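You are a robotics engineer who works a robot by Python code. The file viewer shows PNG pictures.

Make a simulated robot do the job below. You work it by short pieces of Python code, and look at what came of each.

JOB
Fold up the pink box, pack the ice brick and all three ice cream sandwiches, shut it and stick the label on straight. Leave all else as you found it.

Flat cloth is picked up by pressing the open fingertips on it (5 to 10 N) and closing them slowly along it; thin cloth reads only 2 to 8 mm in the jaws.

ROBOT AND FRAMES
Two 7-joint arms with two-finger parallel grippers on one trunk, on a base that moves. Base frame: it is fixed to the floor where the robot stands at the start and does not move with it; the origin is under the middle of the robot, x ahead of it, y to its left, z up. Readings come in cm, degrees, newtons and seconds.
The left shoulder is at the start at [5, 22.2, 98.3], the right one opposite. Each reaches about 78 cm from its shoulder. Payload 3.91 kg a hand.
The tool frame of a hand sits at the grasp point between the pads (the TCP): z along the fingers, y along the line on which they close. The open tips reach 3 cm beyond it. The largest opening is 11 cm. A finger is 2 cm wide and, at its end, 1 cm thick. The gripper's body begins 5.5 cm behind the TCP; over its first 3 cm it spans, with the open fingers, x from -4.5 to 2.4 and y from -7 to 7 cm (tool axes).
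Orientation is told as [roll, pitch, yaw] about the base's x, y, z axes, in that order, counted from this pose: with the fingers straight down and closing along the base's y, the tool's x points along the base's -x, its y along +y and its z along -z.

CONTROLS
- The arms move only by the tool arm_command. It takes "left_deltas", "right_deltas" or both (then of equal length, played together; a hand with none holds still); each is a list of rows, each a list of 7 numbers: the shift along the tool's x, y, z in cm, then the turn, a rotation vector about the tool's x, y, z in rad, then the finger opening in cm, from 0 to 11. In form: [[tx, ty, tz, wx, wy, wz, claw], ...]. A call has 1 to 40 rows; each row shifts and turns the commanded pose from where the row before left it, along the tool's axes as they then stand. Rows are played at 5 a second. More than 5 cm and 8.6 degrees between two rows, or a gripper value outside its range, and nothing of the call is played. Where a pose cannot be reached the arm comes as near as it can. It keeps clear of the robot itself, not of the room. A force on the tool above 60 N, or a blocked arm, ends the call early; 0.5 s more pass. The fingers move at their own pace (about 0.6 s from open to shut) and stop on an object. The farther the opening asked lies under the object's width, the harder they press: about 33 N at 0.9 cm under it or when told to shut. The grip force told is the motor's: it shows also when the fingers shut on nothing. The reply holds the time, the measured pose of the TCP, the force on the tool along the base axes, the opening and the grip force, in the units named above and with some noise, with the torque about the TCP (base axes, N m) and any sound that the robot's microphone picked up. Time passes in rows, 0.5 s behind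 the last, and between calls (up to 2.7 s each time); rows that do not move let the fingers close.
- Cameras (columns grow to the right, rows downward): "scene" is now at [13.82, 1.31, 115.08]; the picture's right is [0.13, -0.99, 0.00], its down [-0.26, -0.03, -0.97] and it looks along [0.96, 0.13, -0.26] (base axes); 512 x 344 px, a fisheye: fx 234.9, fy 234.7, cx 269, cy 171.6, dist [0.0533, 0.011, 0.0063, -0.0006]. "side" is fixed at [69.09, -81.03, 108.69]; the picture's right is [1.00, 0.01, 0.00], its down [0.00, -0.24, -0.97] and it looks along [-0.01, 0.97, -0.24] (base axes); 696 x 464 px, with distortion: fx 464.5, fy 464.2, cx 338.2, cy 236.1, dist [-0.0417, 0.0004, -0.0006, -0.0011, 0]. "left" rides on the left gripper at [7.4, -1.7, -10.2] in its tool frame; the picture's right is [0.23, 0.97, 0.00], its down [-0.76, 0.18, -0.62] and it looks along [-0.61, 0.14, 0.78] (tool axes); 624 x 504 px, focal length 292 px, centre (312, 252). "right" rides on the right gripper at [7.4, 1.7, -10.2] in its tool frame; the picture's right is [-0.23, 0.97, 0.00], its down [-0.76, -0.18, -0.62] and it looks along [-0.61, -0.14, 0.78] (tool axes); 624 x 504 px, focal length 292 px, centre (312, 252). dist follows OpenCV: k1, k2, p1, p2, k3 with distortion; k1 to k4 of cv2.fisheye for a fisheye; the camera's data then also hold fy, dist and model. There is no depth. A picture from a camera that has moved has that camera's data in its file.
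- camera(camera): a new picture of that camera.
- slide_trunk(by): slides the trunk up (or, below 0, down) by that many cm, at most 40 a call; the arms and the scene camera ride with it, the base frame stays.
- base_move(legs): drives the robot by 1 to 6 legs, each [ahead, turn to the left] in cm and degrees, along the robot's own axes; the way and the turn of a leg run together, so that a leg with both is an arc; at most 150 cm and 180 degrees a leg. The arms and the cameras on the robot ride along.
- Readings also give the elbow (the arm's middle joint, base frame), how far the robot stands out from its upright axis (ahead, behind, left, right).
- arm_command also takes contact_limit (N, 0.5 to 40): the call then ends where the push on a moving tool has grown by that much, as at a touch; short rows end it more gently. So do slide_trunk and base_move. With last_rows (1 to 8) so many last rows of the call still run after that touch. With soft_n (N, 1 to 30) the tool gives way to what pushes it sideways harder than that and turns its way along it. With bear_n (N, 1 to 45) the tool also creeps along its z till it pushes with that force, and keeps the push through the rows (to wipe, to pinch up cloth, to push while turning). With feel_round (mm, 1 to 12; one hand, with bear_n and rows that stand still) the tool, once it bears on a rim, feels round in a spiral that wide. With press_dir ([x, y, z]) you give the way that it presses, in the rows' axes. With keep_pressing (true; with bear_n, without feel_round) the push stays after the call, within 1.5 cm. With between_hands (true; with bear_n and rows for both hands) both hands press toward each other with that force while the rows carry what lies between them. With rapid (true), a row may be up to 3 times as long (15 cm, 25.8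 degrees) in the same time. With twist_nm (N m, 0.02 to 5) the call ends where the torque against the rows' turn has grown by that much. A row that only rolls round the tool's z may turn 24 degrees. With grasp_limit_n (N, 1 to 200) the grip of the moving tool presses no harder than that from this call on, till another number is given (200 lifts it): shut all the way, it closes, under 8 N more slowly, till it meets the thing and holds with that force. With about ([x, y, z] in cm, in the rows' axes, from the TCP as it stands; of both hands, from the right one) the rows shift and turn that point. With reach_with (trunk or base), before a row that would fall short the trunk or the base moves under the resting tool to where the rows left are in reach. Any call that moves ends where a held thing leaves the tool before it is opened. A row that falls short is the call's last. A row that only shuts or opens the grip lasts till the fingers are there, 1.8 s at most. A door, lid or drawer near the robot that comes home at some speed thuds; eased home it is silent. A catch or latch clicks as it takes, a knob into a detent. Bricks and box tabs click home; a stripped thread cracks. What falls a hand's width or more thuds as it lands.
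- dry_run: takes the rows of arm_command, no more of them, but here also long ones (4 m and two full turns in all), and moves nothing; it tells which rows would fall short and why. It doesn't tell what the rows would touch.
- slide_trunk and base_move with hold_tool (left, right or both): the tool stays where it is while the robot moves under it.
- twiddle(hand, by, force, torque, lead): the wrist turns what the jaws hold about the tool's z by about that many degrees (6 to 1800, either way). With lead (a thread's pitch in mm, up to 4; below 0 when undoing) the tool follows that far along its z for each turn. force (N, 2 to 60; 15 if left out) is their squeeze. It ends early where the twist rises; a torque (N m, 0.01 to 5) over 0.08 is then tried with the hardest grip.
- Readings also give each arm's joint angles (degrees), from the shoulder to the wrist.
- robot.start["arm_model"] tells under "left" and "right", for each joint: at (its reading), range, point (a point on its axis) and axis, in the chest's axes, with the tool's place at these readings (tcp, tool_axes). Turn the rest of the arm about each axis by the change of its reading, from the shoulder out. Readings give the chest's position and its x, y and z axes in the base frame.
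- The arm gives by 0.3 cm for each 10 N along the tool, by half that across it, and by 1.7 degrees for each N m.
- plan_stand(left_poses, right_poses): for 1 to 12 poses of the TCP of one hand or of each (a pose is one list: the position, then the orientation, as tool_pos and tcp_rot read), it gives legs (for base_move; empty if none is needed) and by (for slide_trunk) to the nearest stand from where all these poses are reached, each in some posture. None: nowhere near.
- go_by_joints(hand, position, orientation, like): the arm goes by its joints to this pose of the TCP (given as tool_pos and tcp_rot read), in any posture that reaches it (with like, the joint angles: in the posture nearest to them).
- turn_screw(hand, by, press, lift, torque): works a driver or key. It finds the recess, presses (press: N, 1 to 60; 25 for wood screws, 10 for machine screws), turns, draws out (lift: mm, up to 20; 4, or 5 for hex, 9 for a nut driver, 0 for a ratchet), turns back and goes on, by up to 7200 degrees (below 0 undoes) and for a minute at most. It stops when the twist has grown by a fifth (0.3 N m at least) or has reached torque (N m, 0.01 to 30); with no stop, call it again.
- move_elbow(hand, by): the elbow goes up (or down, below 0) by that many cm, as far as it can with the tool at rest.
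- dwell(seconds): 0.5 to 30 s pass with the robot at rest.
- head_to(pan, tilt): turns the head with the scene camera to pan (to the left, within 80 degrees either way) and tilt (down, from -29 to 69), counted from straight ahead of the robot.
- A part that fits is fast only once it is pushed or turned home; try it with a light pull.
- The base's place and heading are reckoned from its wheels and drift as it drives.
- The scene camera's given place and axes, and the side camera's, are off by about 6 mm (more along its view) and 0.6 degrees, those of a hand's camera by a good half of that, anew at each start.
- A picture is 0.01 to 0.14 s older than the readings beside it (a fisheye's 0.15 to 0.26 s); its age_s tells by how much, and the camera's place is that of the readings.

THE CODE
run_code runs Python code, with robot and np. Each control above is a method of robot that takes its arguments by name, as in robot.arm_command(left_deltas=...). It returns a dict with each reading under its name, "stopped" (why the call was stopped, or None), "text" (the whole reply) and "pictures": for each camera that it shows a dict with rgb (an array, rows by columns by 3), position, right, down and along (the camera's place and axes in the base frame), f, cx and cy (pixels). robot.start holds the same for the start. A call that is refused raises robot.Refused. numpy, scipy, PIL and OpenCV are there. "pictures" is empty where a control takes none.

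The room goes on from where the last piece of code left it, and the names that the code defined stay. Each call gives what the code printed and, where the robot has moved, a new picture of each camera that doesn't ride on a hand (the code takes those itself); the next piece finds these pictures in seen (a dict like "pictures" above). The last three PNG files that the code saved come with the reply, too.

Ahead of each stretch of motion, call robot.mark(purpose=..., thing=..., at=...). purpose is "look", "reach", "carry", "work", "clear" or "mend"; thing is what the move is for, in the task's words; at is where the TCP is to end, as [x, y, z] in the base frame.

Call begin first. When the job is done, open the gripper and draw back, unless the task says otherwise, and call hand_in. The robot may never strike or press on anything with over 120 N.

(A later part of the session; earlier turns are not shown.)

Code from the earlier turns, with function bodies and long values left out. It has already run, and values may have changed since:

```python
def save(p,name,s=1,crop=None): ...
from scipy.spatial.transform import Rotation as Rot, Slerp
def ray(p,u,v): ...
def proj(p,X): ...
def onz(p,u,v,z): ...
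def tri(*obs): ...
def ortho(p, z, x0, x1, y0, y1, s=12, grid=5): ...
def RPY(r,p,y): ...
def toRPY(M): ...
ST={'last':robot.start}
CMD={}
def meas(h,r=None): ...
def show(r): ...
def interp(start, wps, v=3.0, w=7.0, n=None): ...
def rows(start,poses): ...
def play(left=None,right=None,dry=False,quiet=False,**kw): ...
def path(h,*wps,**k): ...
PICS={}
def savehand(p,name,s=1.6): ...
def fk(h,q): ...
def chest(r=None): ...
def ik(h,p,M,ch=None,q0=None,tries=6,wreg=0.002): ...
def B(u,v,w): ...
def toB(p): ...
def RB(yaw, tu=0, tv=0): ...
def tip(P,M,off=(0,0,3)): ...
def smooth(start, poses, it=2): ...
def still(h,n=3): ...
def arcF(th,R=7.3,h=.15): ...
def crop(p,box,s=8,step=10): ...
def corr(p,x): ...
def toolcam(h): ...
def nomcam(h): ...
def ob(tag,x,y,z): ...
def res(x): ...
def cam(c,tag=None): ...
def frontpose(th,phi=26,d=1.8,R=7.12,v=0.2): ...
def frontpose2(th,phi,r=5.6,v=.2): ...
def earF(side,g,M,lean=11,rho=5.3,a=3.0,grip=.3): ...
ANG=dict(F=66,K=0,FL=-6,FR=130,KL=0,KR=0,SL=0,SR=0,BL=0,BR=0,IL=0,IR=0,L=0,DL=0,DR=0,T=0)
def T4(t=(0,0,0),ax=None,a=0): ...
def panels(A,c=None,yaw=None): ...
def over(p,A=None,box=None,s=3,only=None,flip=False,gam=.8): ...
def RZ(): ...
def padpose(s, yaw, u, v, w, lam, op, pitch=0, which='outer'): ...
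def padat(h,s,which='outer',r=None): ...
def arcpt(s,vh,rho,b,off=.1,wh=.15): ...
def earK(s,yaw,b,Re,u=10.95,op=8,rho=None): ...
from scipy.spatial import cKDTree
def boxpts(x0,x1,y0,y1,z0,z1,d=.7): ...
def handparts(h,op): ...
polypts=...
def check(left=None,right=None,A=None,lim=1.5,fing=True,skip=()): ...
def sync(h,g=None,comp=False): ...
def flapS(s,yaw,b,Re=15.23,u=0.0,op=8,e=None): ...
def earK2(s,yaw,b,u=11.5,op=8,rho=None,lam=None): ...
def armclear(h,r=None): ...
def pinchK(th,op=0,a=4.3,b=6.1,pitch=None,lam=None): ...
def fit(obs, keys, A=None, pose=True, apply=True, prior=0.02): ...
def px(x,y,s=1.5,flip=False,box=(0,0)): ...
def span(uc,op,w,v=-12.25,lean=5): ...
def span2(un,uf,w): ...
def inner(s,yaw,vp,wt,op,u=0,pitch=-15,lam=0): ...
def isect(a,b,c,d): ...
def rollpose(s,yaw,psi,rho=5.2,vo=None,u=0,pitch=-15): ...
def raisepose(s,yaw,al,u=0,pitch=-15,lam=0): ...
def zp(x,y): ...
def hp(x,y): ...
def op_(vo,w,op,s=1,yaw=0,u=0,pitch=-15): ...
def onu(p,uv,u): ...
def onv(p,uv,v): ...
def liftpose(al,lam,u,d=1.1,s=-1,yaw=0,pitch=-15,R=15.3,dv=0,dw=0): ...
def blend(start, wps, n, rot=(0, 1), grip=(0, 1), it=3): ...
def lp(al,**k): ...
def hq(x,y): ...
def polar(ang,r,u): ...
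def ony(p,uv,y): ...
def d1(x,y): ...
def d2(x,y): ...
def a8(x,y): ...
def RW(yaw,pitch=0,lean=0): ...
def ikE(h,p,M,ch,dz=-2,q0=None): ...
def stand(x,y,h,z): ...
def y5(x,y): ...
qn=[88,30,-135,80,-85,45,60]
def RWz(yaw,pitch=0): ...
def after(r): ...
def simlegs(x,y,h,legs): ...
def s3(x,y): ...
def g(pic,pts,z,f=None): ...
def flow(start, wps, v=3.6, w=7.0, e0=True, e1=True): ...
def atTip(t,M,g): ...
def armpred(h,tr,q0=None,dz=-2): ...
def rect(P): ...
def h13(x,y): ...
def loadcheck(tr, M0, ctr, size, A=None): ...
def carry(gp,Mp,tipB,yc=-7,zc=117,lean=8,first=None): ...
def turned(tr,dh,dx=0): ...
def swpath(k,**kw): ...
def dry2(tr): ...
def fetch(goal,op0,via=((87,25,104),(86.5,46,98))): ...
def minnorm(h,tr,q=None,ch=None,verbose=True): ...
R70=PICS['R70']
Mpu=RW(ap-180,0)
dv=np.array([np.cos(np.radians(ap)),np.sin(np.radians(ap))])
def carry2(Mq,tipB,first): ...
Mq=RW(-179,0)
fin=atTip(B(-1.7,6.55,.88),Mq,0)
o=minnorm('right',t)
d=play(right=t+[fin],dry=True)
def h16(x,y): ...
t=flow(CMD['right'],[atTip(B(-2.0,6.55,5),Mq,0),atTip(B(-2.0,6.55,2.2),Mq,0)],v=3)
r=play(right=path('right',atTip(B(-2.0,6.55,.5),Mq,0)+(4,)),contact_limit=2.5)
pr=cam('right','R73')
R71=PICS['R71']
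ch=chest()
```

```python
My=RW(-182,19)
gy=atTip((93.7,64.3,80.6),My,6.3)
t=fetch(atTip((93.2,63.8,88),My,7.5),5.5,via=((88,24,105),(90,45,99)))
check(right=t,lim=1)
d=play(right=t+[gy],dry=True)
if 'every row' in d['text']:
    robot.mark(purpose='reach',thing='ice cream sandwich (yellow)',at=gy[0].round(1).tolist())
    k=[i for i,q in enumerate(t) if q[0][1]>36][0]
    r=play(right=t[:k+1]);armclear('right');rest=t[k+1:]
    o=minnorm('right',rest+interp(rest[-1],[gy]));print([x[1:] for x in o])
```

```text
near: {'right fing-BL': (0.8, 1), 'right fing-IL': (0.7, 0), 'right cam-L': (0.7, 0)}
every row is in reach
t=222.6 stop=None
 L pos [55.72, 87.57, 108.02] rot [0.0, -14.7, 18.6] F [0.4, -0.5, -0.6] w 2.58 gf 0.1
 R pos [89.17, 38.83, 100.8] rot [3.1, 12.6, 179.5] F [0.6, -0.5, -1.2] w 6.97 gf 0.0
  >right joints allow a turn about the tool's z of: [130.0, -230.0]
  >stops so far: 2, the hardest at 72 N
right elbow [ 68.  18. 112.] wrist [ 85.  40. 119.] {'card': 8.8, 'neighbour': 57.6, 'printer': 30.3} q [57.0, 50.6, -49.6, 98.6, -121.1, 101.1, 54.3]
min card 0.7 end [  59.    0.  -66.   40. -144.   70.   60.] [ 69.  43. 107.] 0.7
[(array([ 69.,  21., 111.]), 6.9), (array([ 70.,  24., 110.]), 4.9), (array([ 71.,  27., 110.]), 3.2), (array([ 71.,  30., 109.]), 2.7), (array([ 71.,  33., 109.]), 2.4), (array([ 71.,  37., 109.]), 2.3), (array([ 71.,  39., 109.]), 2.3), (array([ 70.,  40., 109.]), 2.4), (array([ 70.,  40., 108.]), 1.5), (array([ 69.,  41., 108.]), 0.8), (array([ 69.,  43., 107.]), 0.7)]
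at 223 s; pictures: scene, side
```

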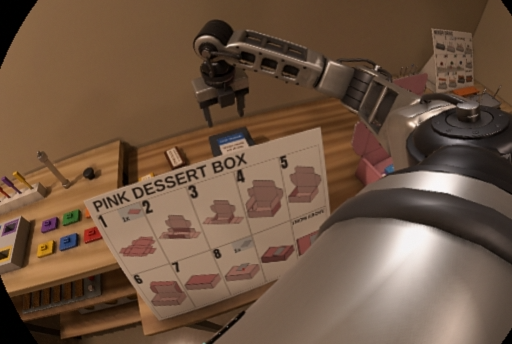

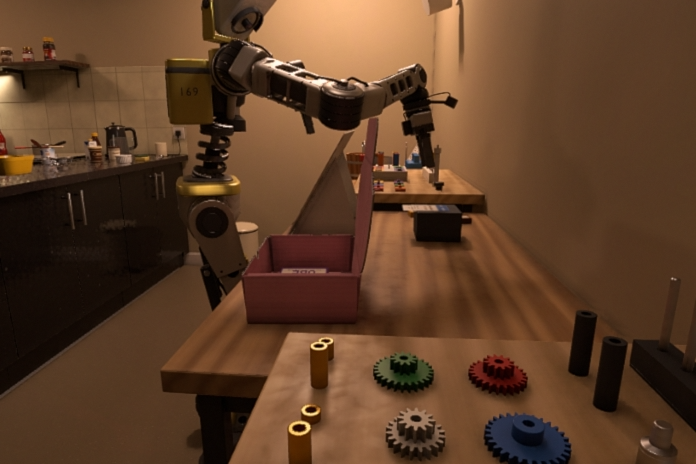

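```python
r=robot.move_elbow(hand='right',by=17);ST['last']=r;show(r);armclear('right')
t=flow(CMD['right'],[((91,54,95.5),None,None),atTip((93.2,63.8,88),My,7.5)])
o=minnorm('right',t+interp(t[-1],[gy]));print([x[1:] for x in o])
check(right=t+[gy],lim=3);d=play(right=t+[gy],dry=True)
if 'every row' in d['text'] and min(x[2] for x in o)>7:
    r=play(right=t);armclear('right')
    o=minnorm('right',interp(t[-1],[gy]))
    pr=cam('right','R74'); savehand(pr,'r.png',2)
```

```text
t=224.8 stop=None
 L pos [55.88, 87.75, 107.89] rot [0.0, -14.7, 18.6] F [-0.8, 0.0, 0.0] w 2.58 gf 0.0
 R pos [89.2, 38.87, 100.83] rot [2.9, 12.8, 179.4] F [-0.5, 0.8, 0.4] w 6.97 gf 0.1
  >stops so far: 2, the hardest at 72 N
right elbow [ 69.  18. 129.] wrist [ 85.  40. 119.] {'card': 18.3, 'neighbour': 65.9, 'printer': 31.9} q [113.2, 51.9, -126.7, 98.6, -91.4, 67.0, 64.0]
min card 7.1 end [  78.   -1. -122.   40.  -93.   53.   71.] [ 71.  44. 115.] 7.1
[(array([ 69.,  18., 129.]), 18.7), (array([ 70.,  20., 129.]), 18.5), (array([ 71.,  22., 128.]), 18.1), (array([ 72.,  25., 128.]), 17.4), (array([ 73.,  27., 127.]), 16.7), (array([ 74.,  30., 126.]), 16.1), (array([ 74.,  33., 125.]), 15.3), (array([ 74.,  36., 124.]), 14.5), (array([ 74.,  39., 122.]), 13.6), (array([ 73.,  40., 121.]), 12.9), (array([ 73.,  41., 121.]), 12.5), (array([ 73.,  42., 119.]), 11.1), (array([ 72.,  43., 117.]), 9.3), (array([ 71.,  44., 115.]), 7.1)]
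near: {}
every row is in reach
t=227.4 stop=None
 L pos [55.89, 87.72, 107.94] rot [0.0, -14.7, 18.6] F [0.1, 0.4, -0.4] w 2.58 gf 0.0
 R pos [92.17, 63.85, 90.82] rot [-0.1, 19.1, 177.8] F [-0.5, -0.3, 0.6] w 7.34 gf 0.0
  >right joints allow a turn about the tool's z of: [90.0, -250.0]
  >stops so far: 2, the hardest at 72 N
right elbow [ 73.  41. 120.] wrist [ 86.  64. 109.] {'card': 11.7, 'neighbour': 77.9, 'printer': 28.6} q [89.3, 6.7, -118.8, 57.5, -94.6, 59.8, 77.5]
min card 7.1 end [  78.    0. -120.   42.  -95.   54.   72.] [ 72.  44. 115.] 7.1
at 227 s; pictures: scene, side, r.png
```

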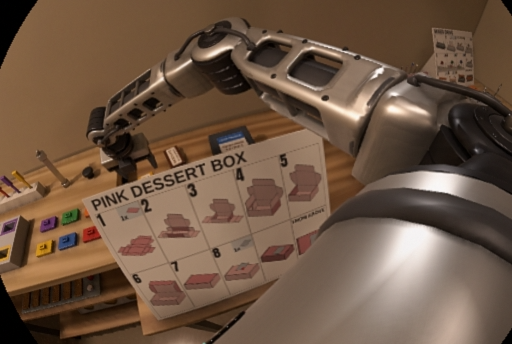

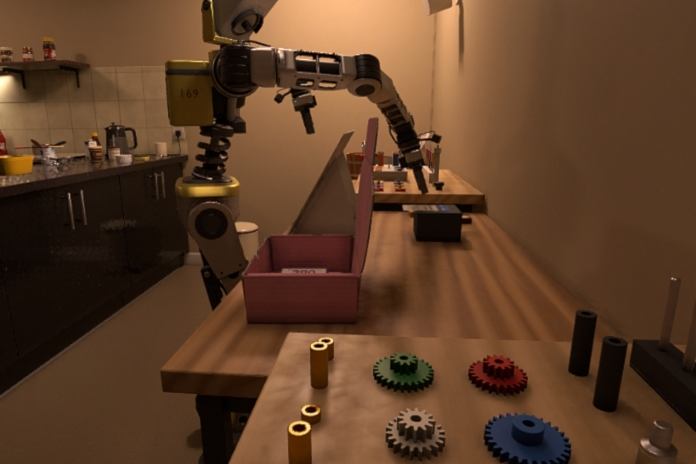

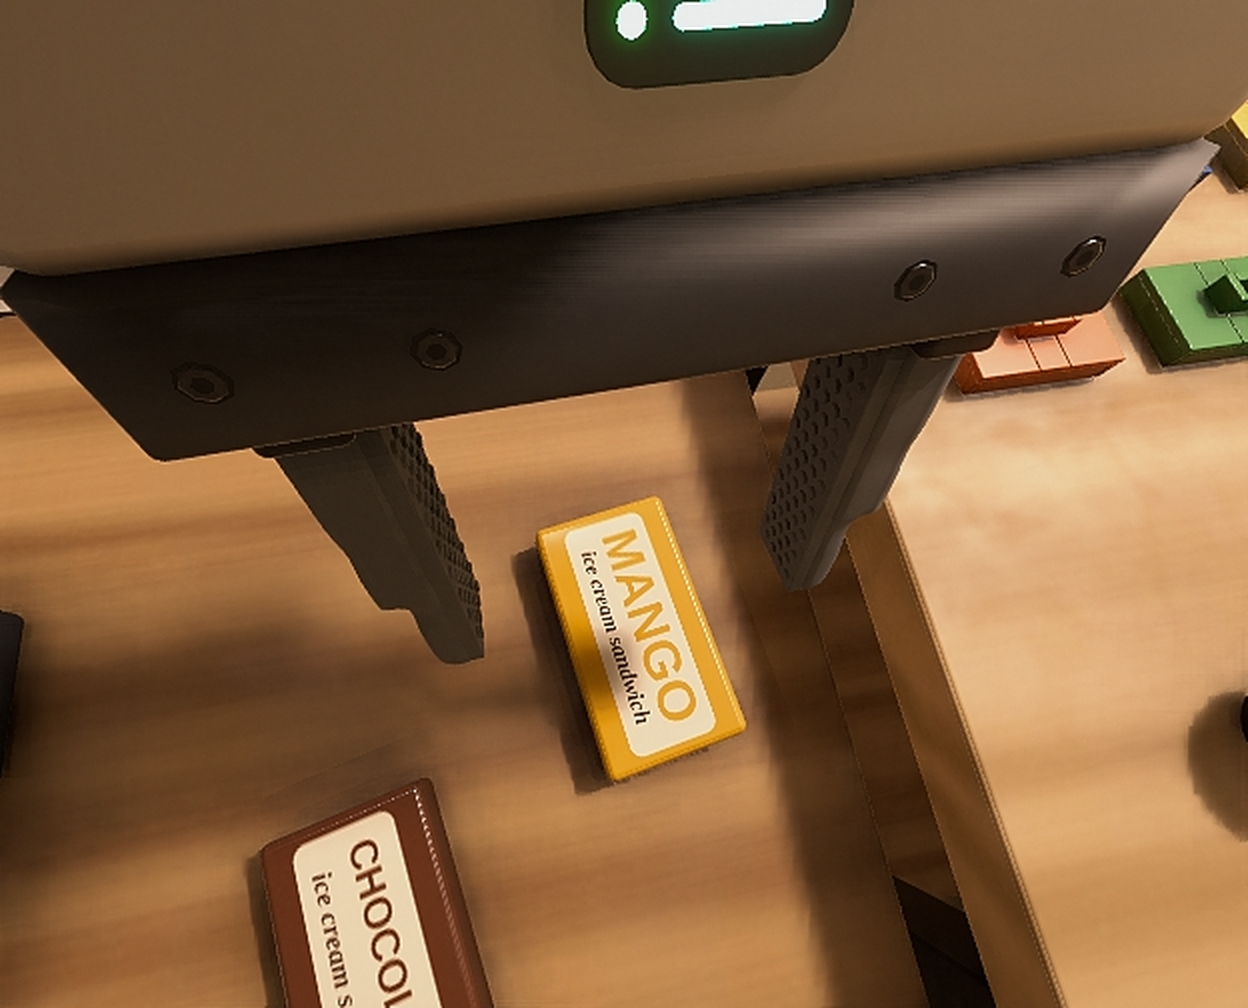

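```python
R74=PICS['R74']
cy,ay=rect([onz(R74,*hp(*q),81.55) for q in[(537,533),(659,496),(746,730),(615,781)]])
print('brown',g(R74,[(262,848),(427,778),(492,1005),(281,1005)],81.55).tolist(),'nb edge',g(R74,[(888,500),(1060,1005)],86).tolist())
ay=(ay+90)%180-90;My=RW(ay-180,19);dv=np.array([np.cos(np.radians(ay)),np.sin(np.radians(ay))])
gy=atTip((*(cy-.3*dv),80.55),My,6.3);print(gy[0])
t=flow(CMD['right'],[gy],v=2.5);print([q[0][2].round(1) for q in t])
r=play(right=t[:-2],quiet=True);armclear('right');print(r['chest position'])
o=minnorm('right',t[-2:])
if o[-1][2]>6.5:
    r=play(right=t[-2:],quiet=True);print(r['right_force'],r['right_tool_pos']);armclear('right')
    r=play(right=[(gy[0],My,0.)]*2,grasp_limit_n=11)
    pr=cam('right','R75'); savehand(pr,'r.png',1.3)
```

```text
centre [93.4  64.65] size [8.93 4.81] long dir 4.1
brown [[97.0, 51.7, 81.6], [96.4, 56.8, 81.6], [102.8, 57.7, 81.6], [101.2, 52.0, 81.6]] nb edge [[92.1, 72.8, 86.0], [105.1, 71.6, 86.0]]
[92.13 64.56 83.39]
[np.float64(90.3), np.float64(89.1), np.float64(87.1), np.float64(85.2), np.float64(83.9), np.float64(83.4)]
right elbow [ 73.  42. 116.] wrist [ 86.  64. 103.] {'card': 7.9, 'neighbour': 77.8, 'printer': 24.6} q [81.5, 3.3, -119.6, 48.8, -96.2, 53.9, 70.6]
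[32.95, 52.56, 121.6]
min card 7.4 end [  79.    2. -120.   46.  -96.   52.   69.] [ 72.  43. 115.] 7.4
[0.1, 0.0, 0.0] [92.19, 64.68, 83.19]
right elbow [ 72.  43. 115.] wrist [ 86.  64. 101.] {'card': 6.7, 'neighbour': 77.9, 'printer': 23.6} q [79.0, 1.8, -119.8, 45.2, -96.7, 52.3, 68.5]
t=231.4 stop=None
 L pos [55.89, 87.73, 107.93] rot [0.0, -14.7, 18.6] F [1.0, -0.3, 1.3] w 2.58 gf 0.0
 R pos [92.19, 64.67, 83.18] rot [0.3, 19.3, -175.9] F [-0.7, 0.4, -1.2] w 4.93 gf 9.6
  >right joints allow a turn about the tool's z of: [100.0, -240.0]
  >stops so far: 2, the hardest at 72 N
at 231 s; pictures: scene, side, r.png
```

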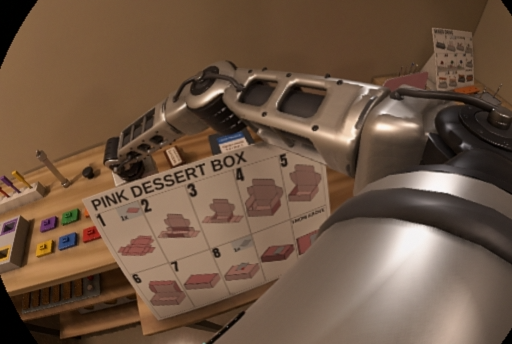

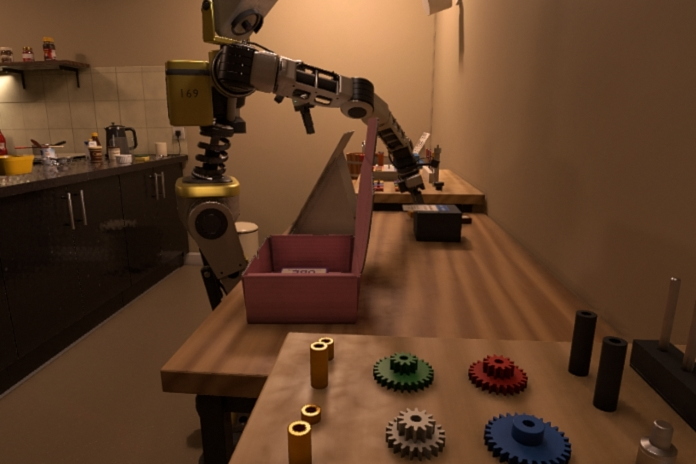

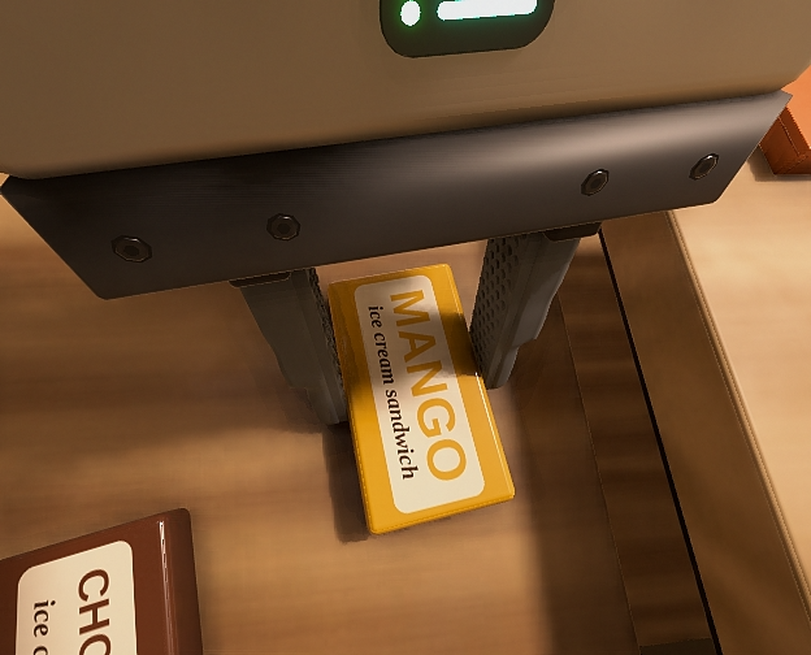

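```python
def armpath(h,tr):
    o=minnorm(h,tr,verbose=False);c,A=chest()
    lid=cKDTree(np.concatenate([polypts(P) for k,P in panels(ANG).items() if k in('L','T','DL','DR')]));res=[]
    for q,el,cl in o:
        pts=fk(h,q)[2]@A.T+c;seg=np.concatenate([np.linspace(pts[1],pts[3],15),np.linspace(pts[3],pts[4],5),np.linspace(pts[4],pts[5],12)])
        res.append((cl,round(float(lid.query(seg)[0].min()),1),el[2]))
    res=np.array(res);print('arm: card %.1f lid %.1f elbow z'%(res[:,0].min(),res[:,1].min()),res[::3,2]);return res
Mq=RW(-179,19)
t=carry2(Mq,(.3,-6.7,10.5),[(91,52,96),(89,26,104)])
fin=atTip(B(.3,-6.7,.65),Mq,0)
check(right=t+[fin]);loadcheck(t+[fin],My,np.array([1.2,0,-2.4]),(9,5,1.6));res=armpath('right',t);print(len(t))
d=play(right=t+[fin],dry=True)
if 'every row' in d['text'] and res[:,0].min()>6.5 and res[:,1].min()>8:
    robot.mark(purpose='carry',thing='ice cream sandwich (mango)',at=fin[0].round(1).tolist())
    r=play(right=t);armclear('right')
    pr=cam('right','R76'); save(over(pr,flip=True,s=1.6),'r.png',1)
```

```text
near: {'right body-FR': (0.9, 33), 'right body-SR': (0.4, 33), 'right body-BR': (0.3, 33), 'right body-IR': (0.3, 33)}
load: {'F': 4.0, 'K': 3.0, 'L': 3.8, 'T': 3.6, 'DR': 4.3, 'IR': 2.3}
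arm: card 8.2 lid 15.7 elbow z [116. 122. 126. 128. 126. 122. 118. 116. 115. 111. 107.]
33
every row is in reach
t=238.5 stop=None
 L pos [55.89, 87.73, 107.94] rot [0.0, -14.7, 18.6] F [0.7, 0.8, 0.5] w 2.58 gf 0.1
 R pos [61.68, -11.41, 93.18] rot [0.2, 19.3, -179.1] F [-0.1, 0.4, -0.3] w 4.93 gf 9.5
  >right joints allow a turn about the tool's z of: [230.0, -130.0]
  >stops so far: 2, the hardest at 72 N
right elbow [ 34.   7. 112.] wrist [ 55. -11. 111.] {'card': 30.2, 'neighbour': 33.8, 'printer': 55.0} q [117.7, 138.9, -104.9, 81.1, -99.0, 75.4, -39.4]
at 238 s; pictures: scene, side, r.png
```

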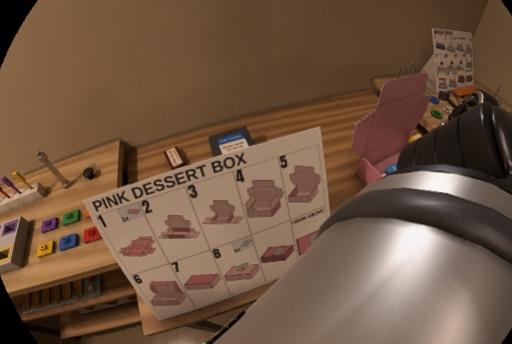

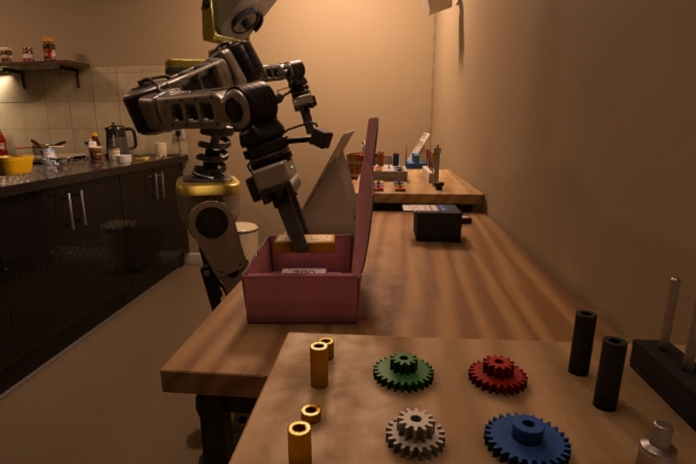

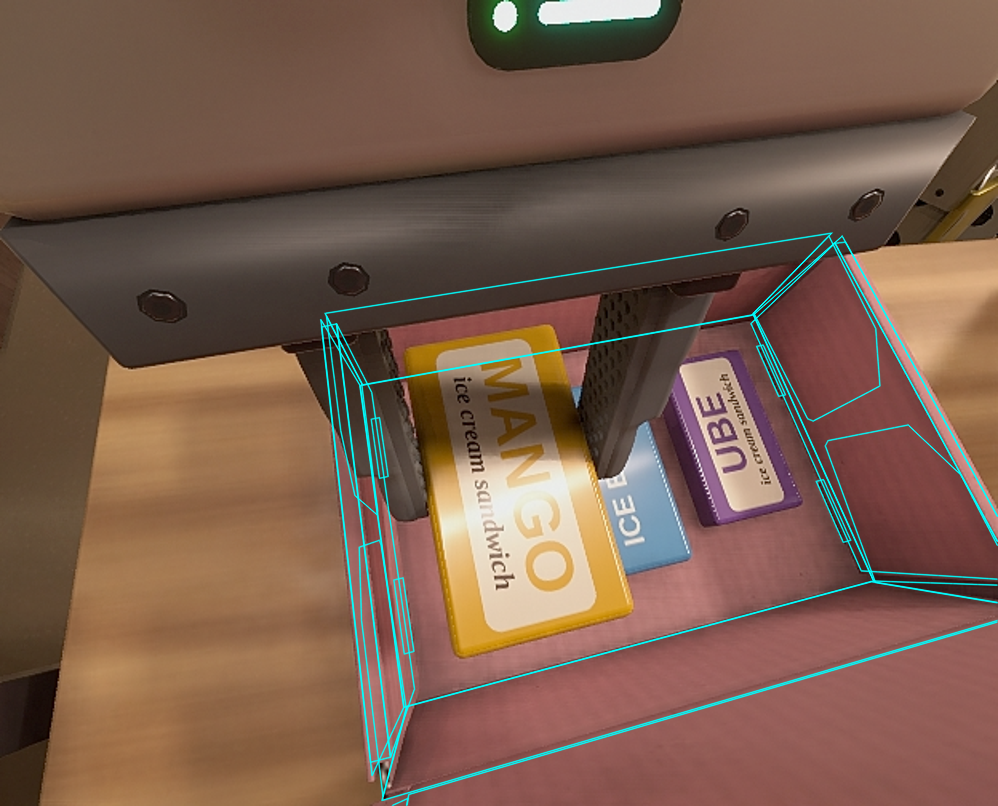

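```python
t=flow(CMD['right'],[atTip(B(.2,-6.78,5),Mq,0),atTip(B(.2,-6.78,2.1),Mq,0)],v=3)
r=play(right=t,quiet=True);print(r['right_force'],toB(meas('right')[0]+3*meas('right')[1][:,2]))
r=play(right=path('right',atTip(B(.2,-6.75,.3),Mq,0)+(4,)),contact_limit=2.5)
print(toB(meas('right')[0]+3*meas('right')[1][:,2]));armclear('right')
pr=cam('right','R77'); savehand(pr,'r.png',1.5)
```

```text
[0.3, 0.0, -1.1] [ 0.11 -6.54  2.12]
t=241.5 stop=stopped in row 4 (right hand): the force on the tool changed by as much as was asked; the commanded pose now lies on the row's line, as far along as the tool got
 L pos [55.88, 87.74, 107.92] rot [0.0, -14.7, 18.6] F [0.2, 0.1, 0.0] w 2.58 gf 0.1
 R pos [61.57, -11.54, 83.76] rot [0.3, 19.4, -179.1] F [0.4, 0.5, 1.0] w 4.93 gf 10.2
  >right joints allow a turn about the tool's z of: [220.0, -120.0]
  >stops so far: 2, the hardest at 72 N
  >stopped in row 4 (right hand): the force on the tool changed by as much as was asked; the commanded pose now lies on the row's line, as far along as the tool got
[ 0.   -6.64  0.93]
right elbow [ 35.   8. 108.] wrist [ 55. -12. 102.] {'card': 30.2, 'neighbour': 28.3, 'printer': 54.9} q [127.5, 139.4, -119.2, 70.1, -101.4, 64.6, -46.6]
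at 241 s; pictures: scene, side, r.png
```

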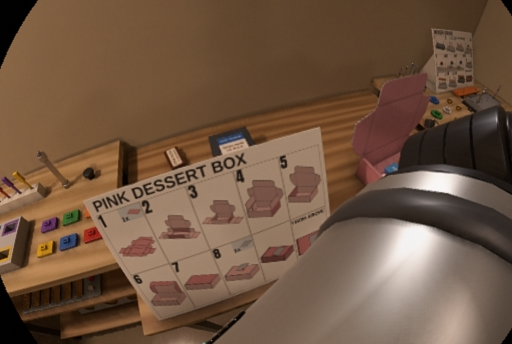

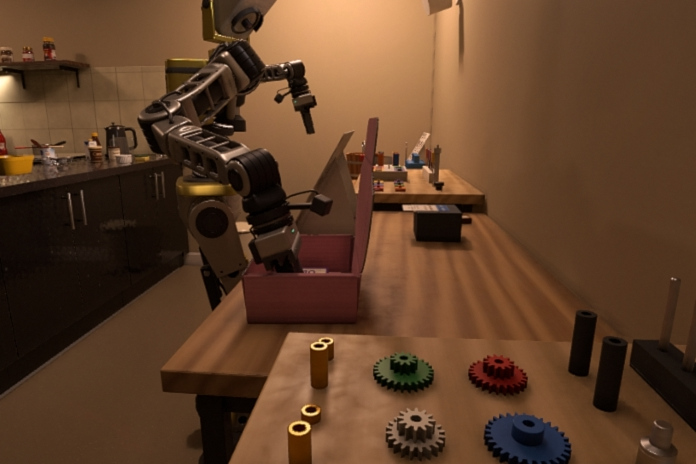

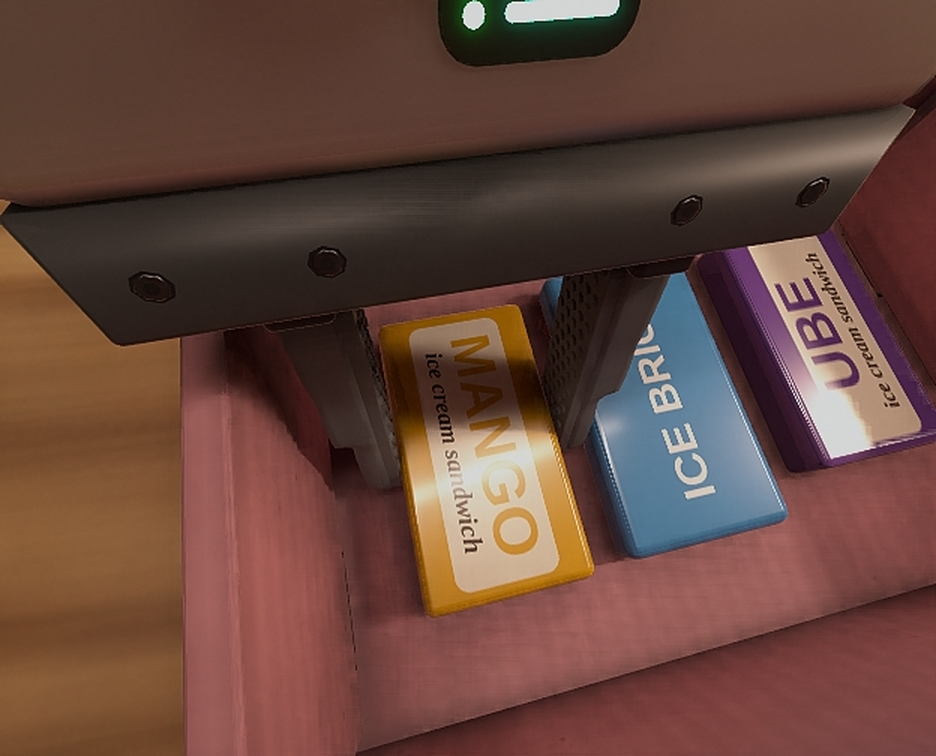

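```python
R75=PICS['R75']
print(g(R75,[(186,508),(203,653)],81.55,h13).tolist())
Mc=RW(-173,26)
gc=atTip((100.7,54.8,80.7),Mc,6.3)
prec=atTip((99.5,54.3,88),Mc,7.5)
t=fetch(prec,5.4,via=((88,22,106),(94,42,99)))
check(right=t,lim=1)
d=play(right=t+[gc],dry=True)
if 'every row' in d['text']:
    robot.mark(purpose='reach',thing='ice cream sandwich (chocolate)',at=gc[0].round(1).tolist())
    k=[i for i,q in enumerate(t) if q[0][1]>26][0]
    r=play(right=t[:k+1]);armclear('right');rest=t[k+1:]
    o=minnorm('right',rest+interp(rest[-1],[gc]));print([x[1:] for x in o])
```

```text
[[96.3, 57.0, 81.6], [100.2, 57.6, 81.6]]
near: {'right fing-BR': (0.7, 0), 'right fing-IR': (0.7, 1), 'right body-SR': (0.6, 0), 'right body-BR': (0.6, 0), 'right body-IR': (0.6, 0)}
every row is in reach
t=246.2 stop=None
 L pos [55.89, 87.73, 107.94] rot [0.0, -14.7, 18.6] F [0.4, 0.3, 0.7] w 2.58 gf 0.0
 R pos [89.73, 27.05, 103.92] rot [3.8, 22.6, -174.4] F [0.6, 0.4, -0.8] w 6.88 gf 0.1
  >right joints allow a turn about the tool's z of: [130.0, -210.0]
  >stops so far: 2, the hardest at 72 N
right elbow [ 61.   8. 121.] wrist [ 82.  28. 122.] {'card': 16.9, 'neighbour': 54.2, 'printer': 34.5} q [84.4, 78.6, -84.3, 106.5, -109.1, 76.1, 43.5]
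min card 4.4 end [  67.   18.  -90.   47. -123.   52.   53.] [ 72.  34. 111.] 4.4
[(array([ 63.,  10., 121.]), 16.0), (array([ 66.,  12., 120.]), 14.9), (array([ 68.,  15., 120.]), 13.9), (array([ 70.,  18., 119.]), 12.9), (array([ 71.,  21., 118.]), 11.6), (array([ 72.,  24., 117.]), 10.3), (array([ 73.,  27., 115.]), 9.1), (array([ 73.,  30., 115.]), 8.4), (array([ 73.,  31., 114.]), 8.1), (array([ 73.,  32., 113.]), 6.9), (array([ 73.,  33., 112.]), 5.7), (array([ 72.,  34., 111.]), 4.4)]
at 246 s; pictures: scene, side
```

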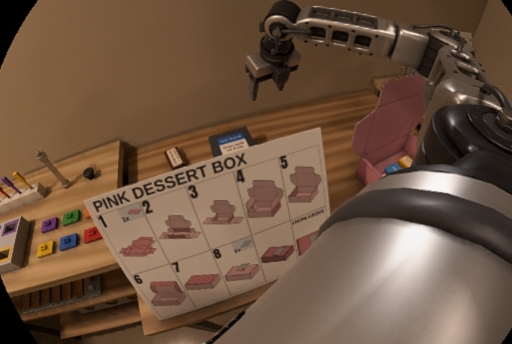

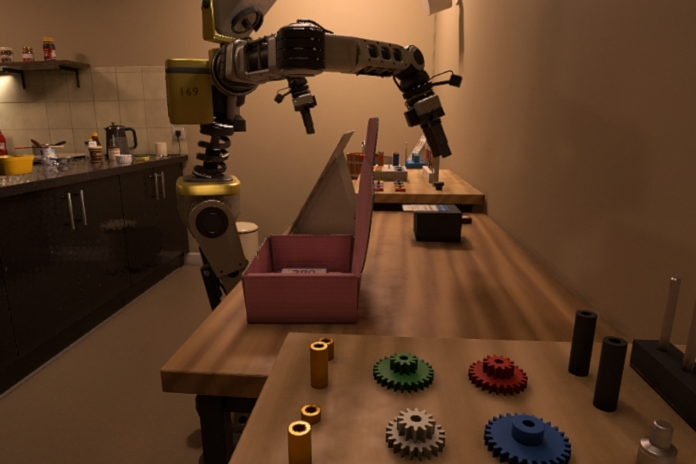

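```python
r=play(right=rest[:3],quiet=True);armclear('right')
r=robot.move_elbow(hand='right',by=10);ST['last']=r;armclear('right')
t=flow(CMD['right'],[((96,48,95.5),None,None),prec])
o=minnorm('right',t+interp(t[-1],[gc]));print([x[1:] for x in o])
check(right=t+[gc],lim=3);d=play(right=t+[gc],dry=True)
if 'every row' in d['text'] and min(x[2] for x in o)>7:
    r=play(right=t);armclear('right')
    o=minnorm('right',interp(t[-1],[gc]))
    pr=cam('right','R78'); savehand(pr,'r.png',2)
```

```text
right elbow [ 68.  15. 120.] wrist [ 85.  39. 118.] {'card': 13.8, 'neighbour': 59.3, 'printer': 30.3} q [83.2, 58.7, -89.0, 98.1, -115.2, 73.5, 56.1]
right elbow [ 69.  18. 130.] wrist [ 85.  38. 118.] {'card': 17.9, 'neighbour': 67.6, 'printer': 30.3} q [119.1, 49.3, -138.9, 98.3, -98.7, 51.3, 63.5]
min card 9.8 end [  82.   13. -130.   48.  -93.   38.   60.] [ 74.  37. 116.] 9.8
[(array([ 69.,  19., 130.]), 18.0), (array([ 70.,  20., 130.]), 17.9), (array([ 72.,  23., 129.]), 17.6), (array([ 73.,  26., 128.]), 17.2), (array([ 74.,  29., 127.]), 16.7), (array([ 74.,  32., 125.]), 16.0), (array([ 74.,  33., 123.]), 15.4), (array([ 74.,  34., 123.]), 15.1), (array([ 74.,  35., 121.]), 13.7), (array([ 74.,  36., 119.]), 11.9), (array([ 74.,  37., 116.]), 9.8)]
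near: {}
every row is in reach
t=251.0 stop=None
 L pos [55.89, 87.72, 107.94] rot [0.0, -14.7, 18.6] F [0.5, 0.4, 1.2] w 2.58 gf 0.0
 R pos [98.29, 54.26, 90.65] rot [-0.3, 25.5, -172.9] F [-0.4, -0.2, -0.4] w 7.43 gf 0.1
  >right joints allow a turn about the tool's z of: [110.0, -230.0]
  >stops so far: 2, the hardest at 72 N
right elbow [ 74.  33. 121.] wrist [ 90.  53. 108.] {'card': 13.3, 'neighbour': 74.9, 'printer': 22.4} q [90.1, 22.3, -121.1, 64.3, -101.1, 47.8, 64.4]
min card 8.9 end [  79.   15. -121.   48. -101.   41.   60.] [ 74.  36. 115.] 8.9
at 251 s; pictures: scene, side, r.png
```

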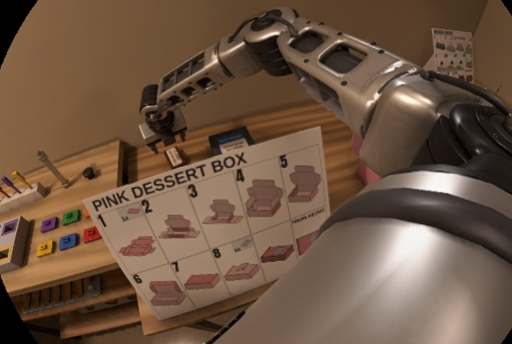

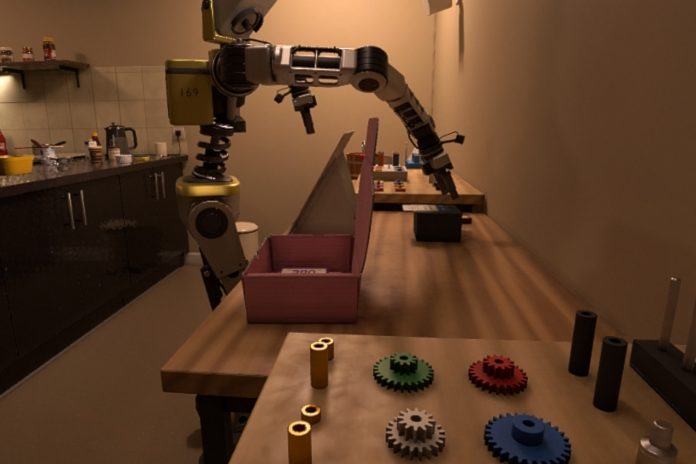

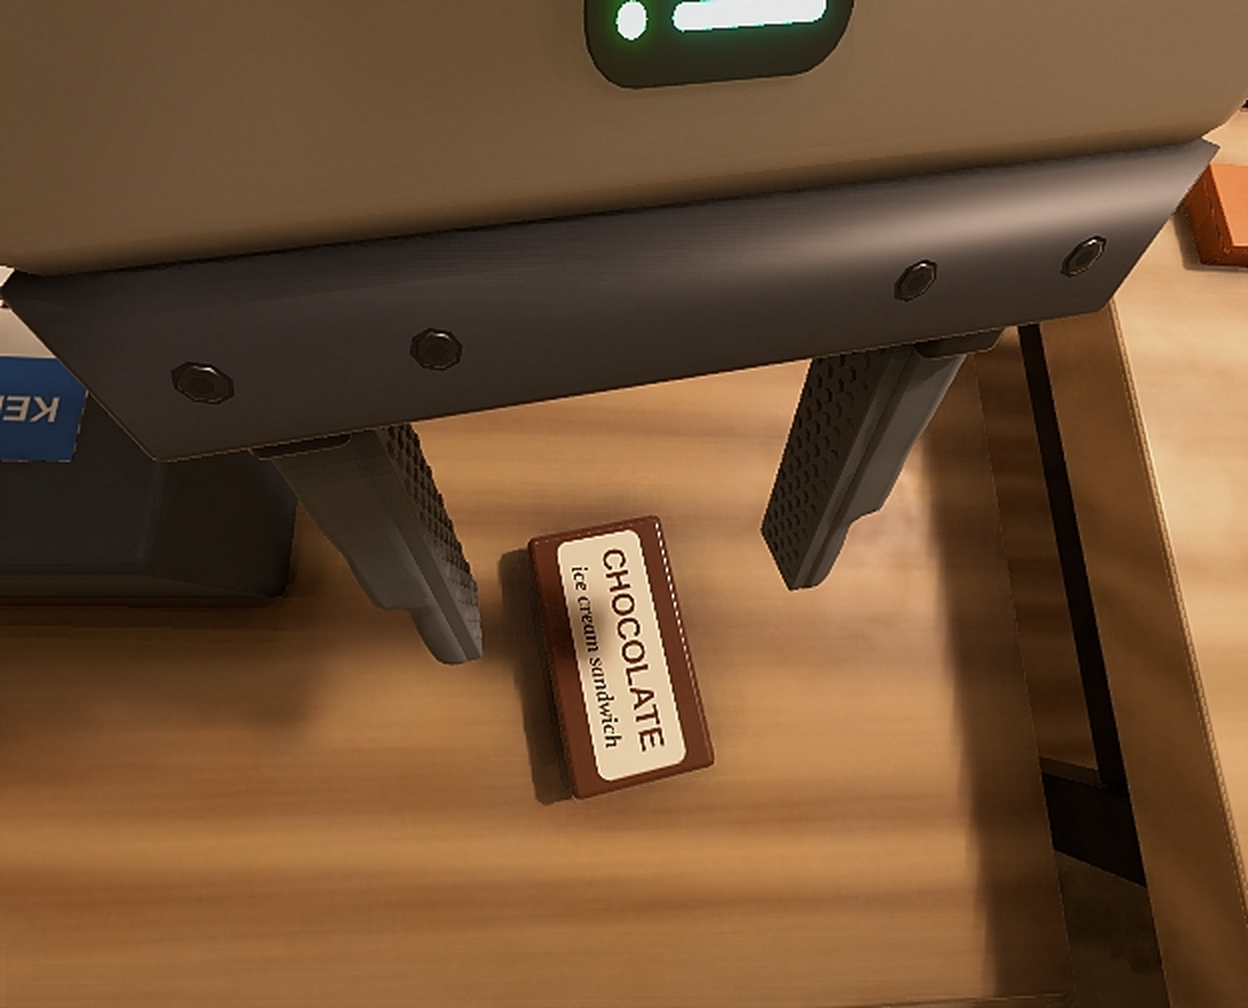

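```python
R78=PICS['R78']
cc,ac=rect([onz(R78,*hp(*q),81.55) for q in[(529,541),(659,516),(714,764),(577,798)]])
ac=(ac+90)%180-90;Mc=RW(ac-180,26);dv=np.array([np.cos(np.radians(ac)),np.sin(np.radians(ac))])
gc=atTip((*(cc-.2*dv),80.8),Mc,6.3);print(gc[0])
t=flow(CMD['right'],[gc],v=2.5)
r=play(right=t,quiet=True);print(r['right_force'],r['right_tool_pos']);armclear('right')
r=play(right=[(gc[0],Mc,0.)]*2,grasp_limit_n=11)
pr=cam('right','R79'); savehand(pr,'r.png',1.3)
Mq=RW(-179,26)
t=carry2(Mq,(.6,-.2,11),[(95,46,97),(89,24,105)])
fin=atTip(B(.6,-.2,2.2),Mq,0)
check(right=t+[fin]);loadcheck(t+[fin],Mc,np.array([1.5,0,-2.7]),(9,5,1.6));res=armpath('right',t);print(len(t))
d=play(right=t+[fin],dry=True)
```

```text
centre [101.08  54.6 ] size [8.84 4.84] long dir 7.4
[99.58 54.41 83.5 ]
[0.4, 0.3, -0.1] [99.55, 54.54, 83.43]
right elbow [ 74.  36. 115.] wrist [ 92.  53. 101.] {'card': 8.4, 'neighbour': 75.3, 'printer': 16.2} q [78.6, 15.7, -119.7, 47.1, -99.8, 41.1, 57.1]
t=254.2 stop=None
 L pos [55.89, 87.73, 107.93] rot [0.0, -14.7, 18.6] F [0.0, -0.6, 0.0] w 2.58 gf 0.1
 R pos [99.54, 54.57, 83.43] rot [-0.1, 25.6, -172.7] F [-0.7, -0.2, -0.1] w 4.95 gf 9.5
  >right joints allow a turn about the tool's z of: [120.0, -230.0]
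  >stops so far: 2, the hardest at 72 N
near: {'right body-F': (1.4, 31)}
load: {'F': 4.3, 'K': 2.9, 'L': 3.5, 'T': 3.1, 'printer': 4.9}
arm: card 9.5 lid 15.3 elbow z [116. 122. 127. 127. 122. 118. 116. 113. 109. 104. 105.]
31
every row is in reach
at 254 s; pictures: scene, side, r.png
```

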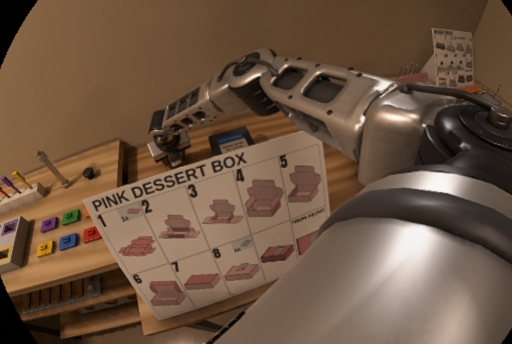

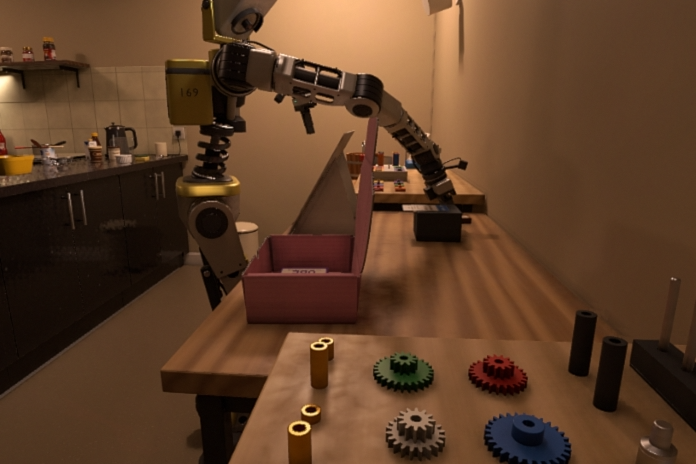

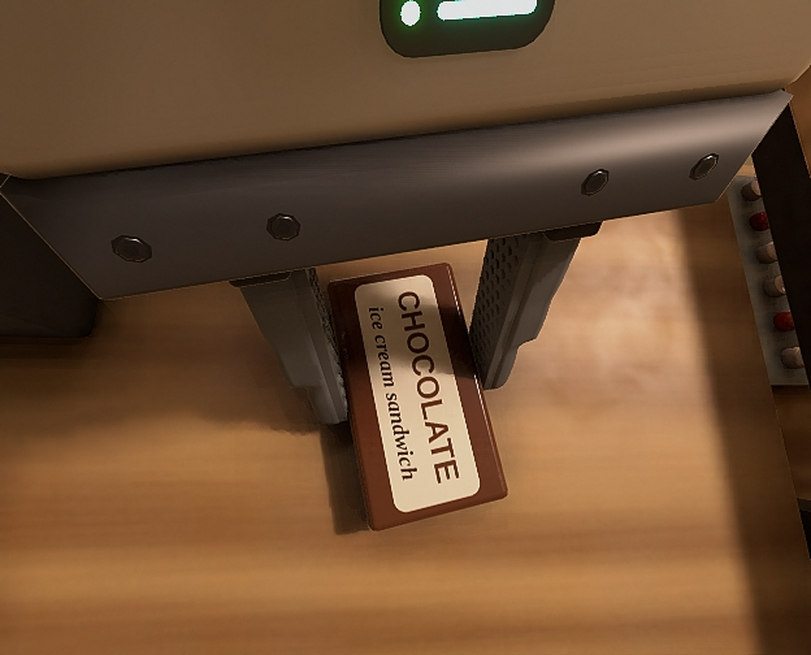

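```python
robot.mark(purpose='carry',thing='ice cream sandwich (chocolate)',at=fin[0].round(1).tolist())
r=play(right=t);armclear('right')
err=np.linalg.norm(meas('right')[0]-t[-1][0]);print('err',err)
if err<.8 and not r['stopped'] and r['right_gripper_width']>4.5:
    t2=flow(CMD['right'],[atTip(B(.3,-.2,3.5),Mq,0)],v=3)
    d=play(right=t2+[fin],dry=True)
    if 'every row' in d['text']:
        r=play(right=t2,quiet=True);print(r['right_force'],toB(meas('right')[0]+3*meas('right')[1][:,2]))
        r=play(right=path('right',atTip(B(.3,-.2,1.7),Mq,0)+(4,)),contact_limit=2.5)
        print(toB(meas('right')[0]+3*meas('right')[1][:,2]));armclear('right')
pr=cam('right','R80'); savehand(pr,'r.png',1.5)
```

```text
t=260.9 stop=None
 L pos [55.88, 87.73, 107.92] rot [0.0, -14.7, 18.6] F [-0.9, -0.6, 1.0] w 2.58 gf 0.0
 R pos [61.96, -5.16, 93.66] rot [-0.1, 25.7, -178.9] F [-0.2, 1.5, -0.5] w 4.95 gf 9.7
  >right joints allow a turn about the tool's z of: [200.0, -140.0]
  >stops so far: 2, the hardest at 72 N
right elbow [ 29.   9. 114.] wrist [ 54.  -5. 111.] {'card': 30.1, 'neighbour': 38.6, 'printer': 54.7} q [107.0, 146.2, -108.2, 98.9, -92.2, 61.4, -31.2]
err 0.22946270972170715
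every row is in reach
[-0.5, -0.2, -0.2] [ 0.47 -0.18  3.39]
t=263.8 stop=stopped in row 4 (right hand): the force on the tool changed by as much as was asked; the commanded pose now lies on the row's line, as far along as the tool got
 L pos [55.87, 87.68, 107.94] rot [0.0, -14.7, 18.6] F [0.1, -0.4, 0.5] w 2.58 gf 0.0
 R pos [61.59, -5.01, 85.09] rot [-0.1, 25.8, -178.9] F [-0.2, 0.0, -0.7] w 4.95 gf 9.5
  >right joints allow a turn about the tool's z of: [310.0, -130.0]
  >stops so far: 2, the hardest at 72 N
  >stopped in row 4 (right hand): the force on the tool changed by as much as was asked; the commanded pose now lies on the row's line, as far along as the tool got
[ 0.44 -0.09  2.39]
right elbow [ 32.   7. 117.] wrist [ 53.  -5. 102.] {'card': 30.1, 'neighbour': 34.3, 'printer': 51.9} q [99.3, 137.9, -127.2, 90.9, -80.6, 37.3, -37.4]
at 264 s; pictures: scene, side, r.png
```

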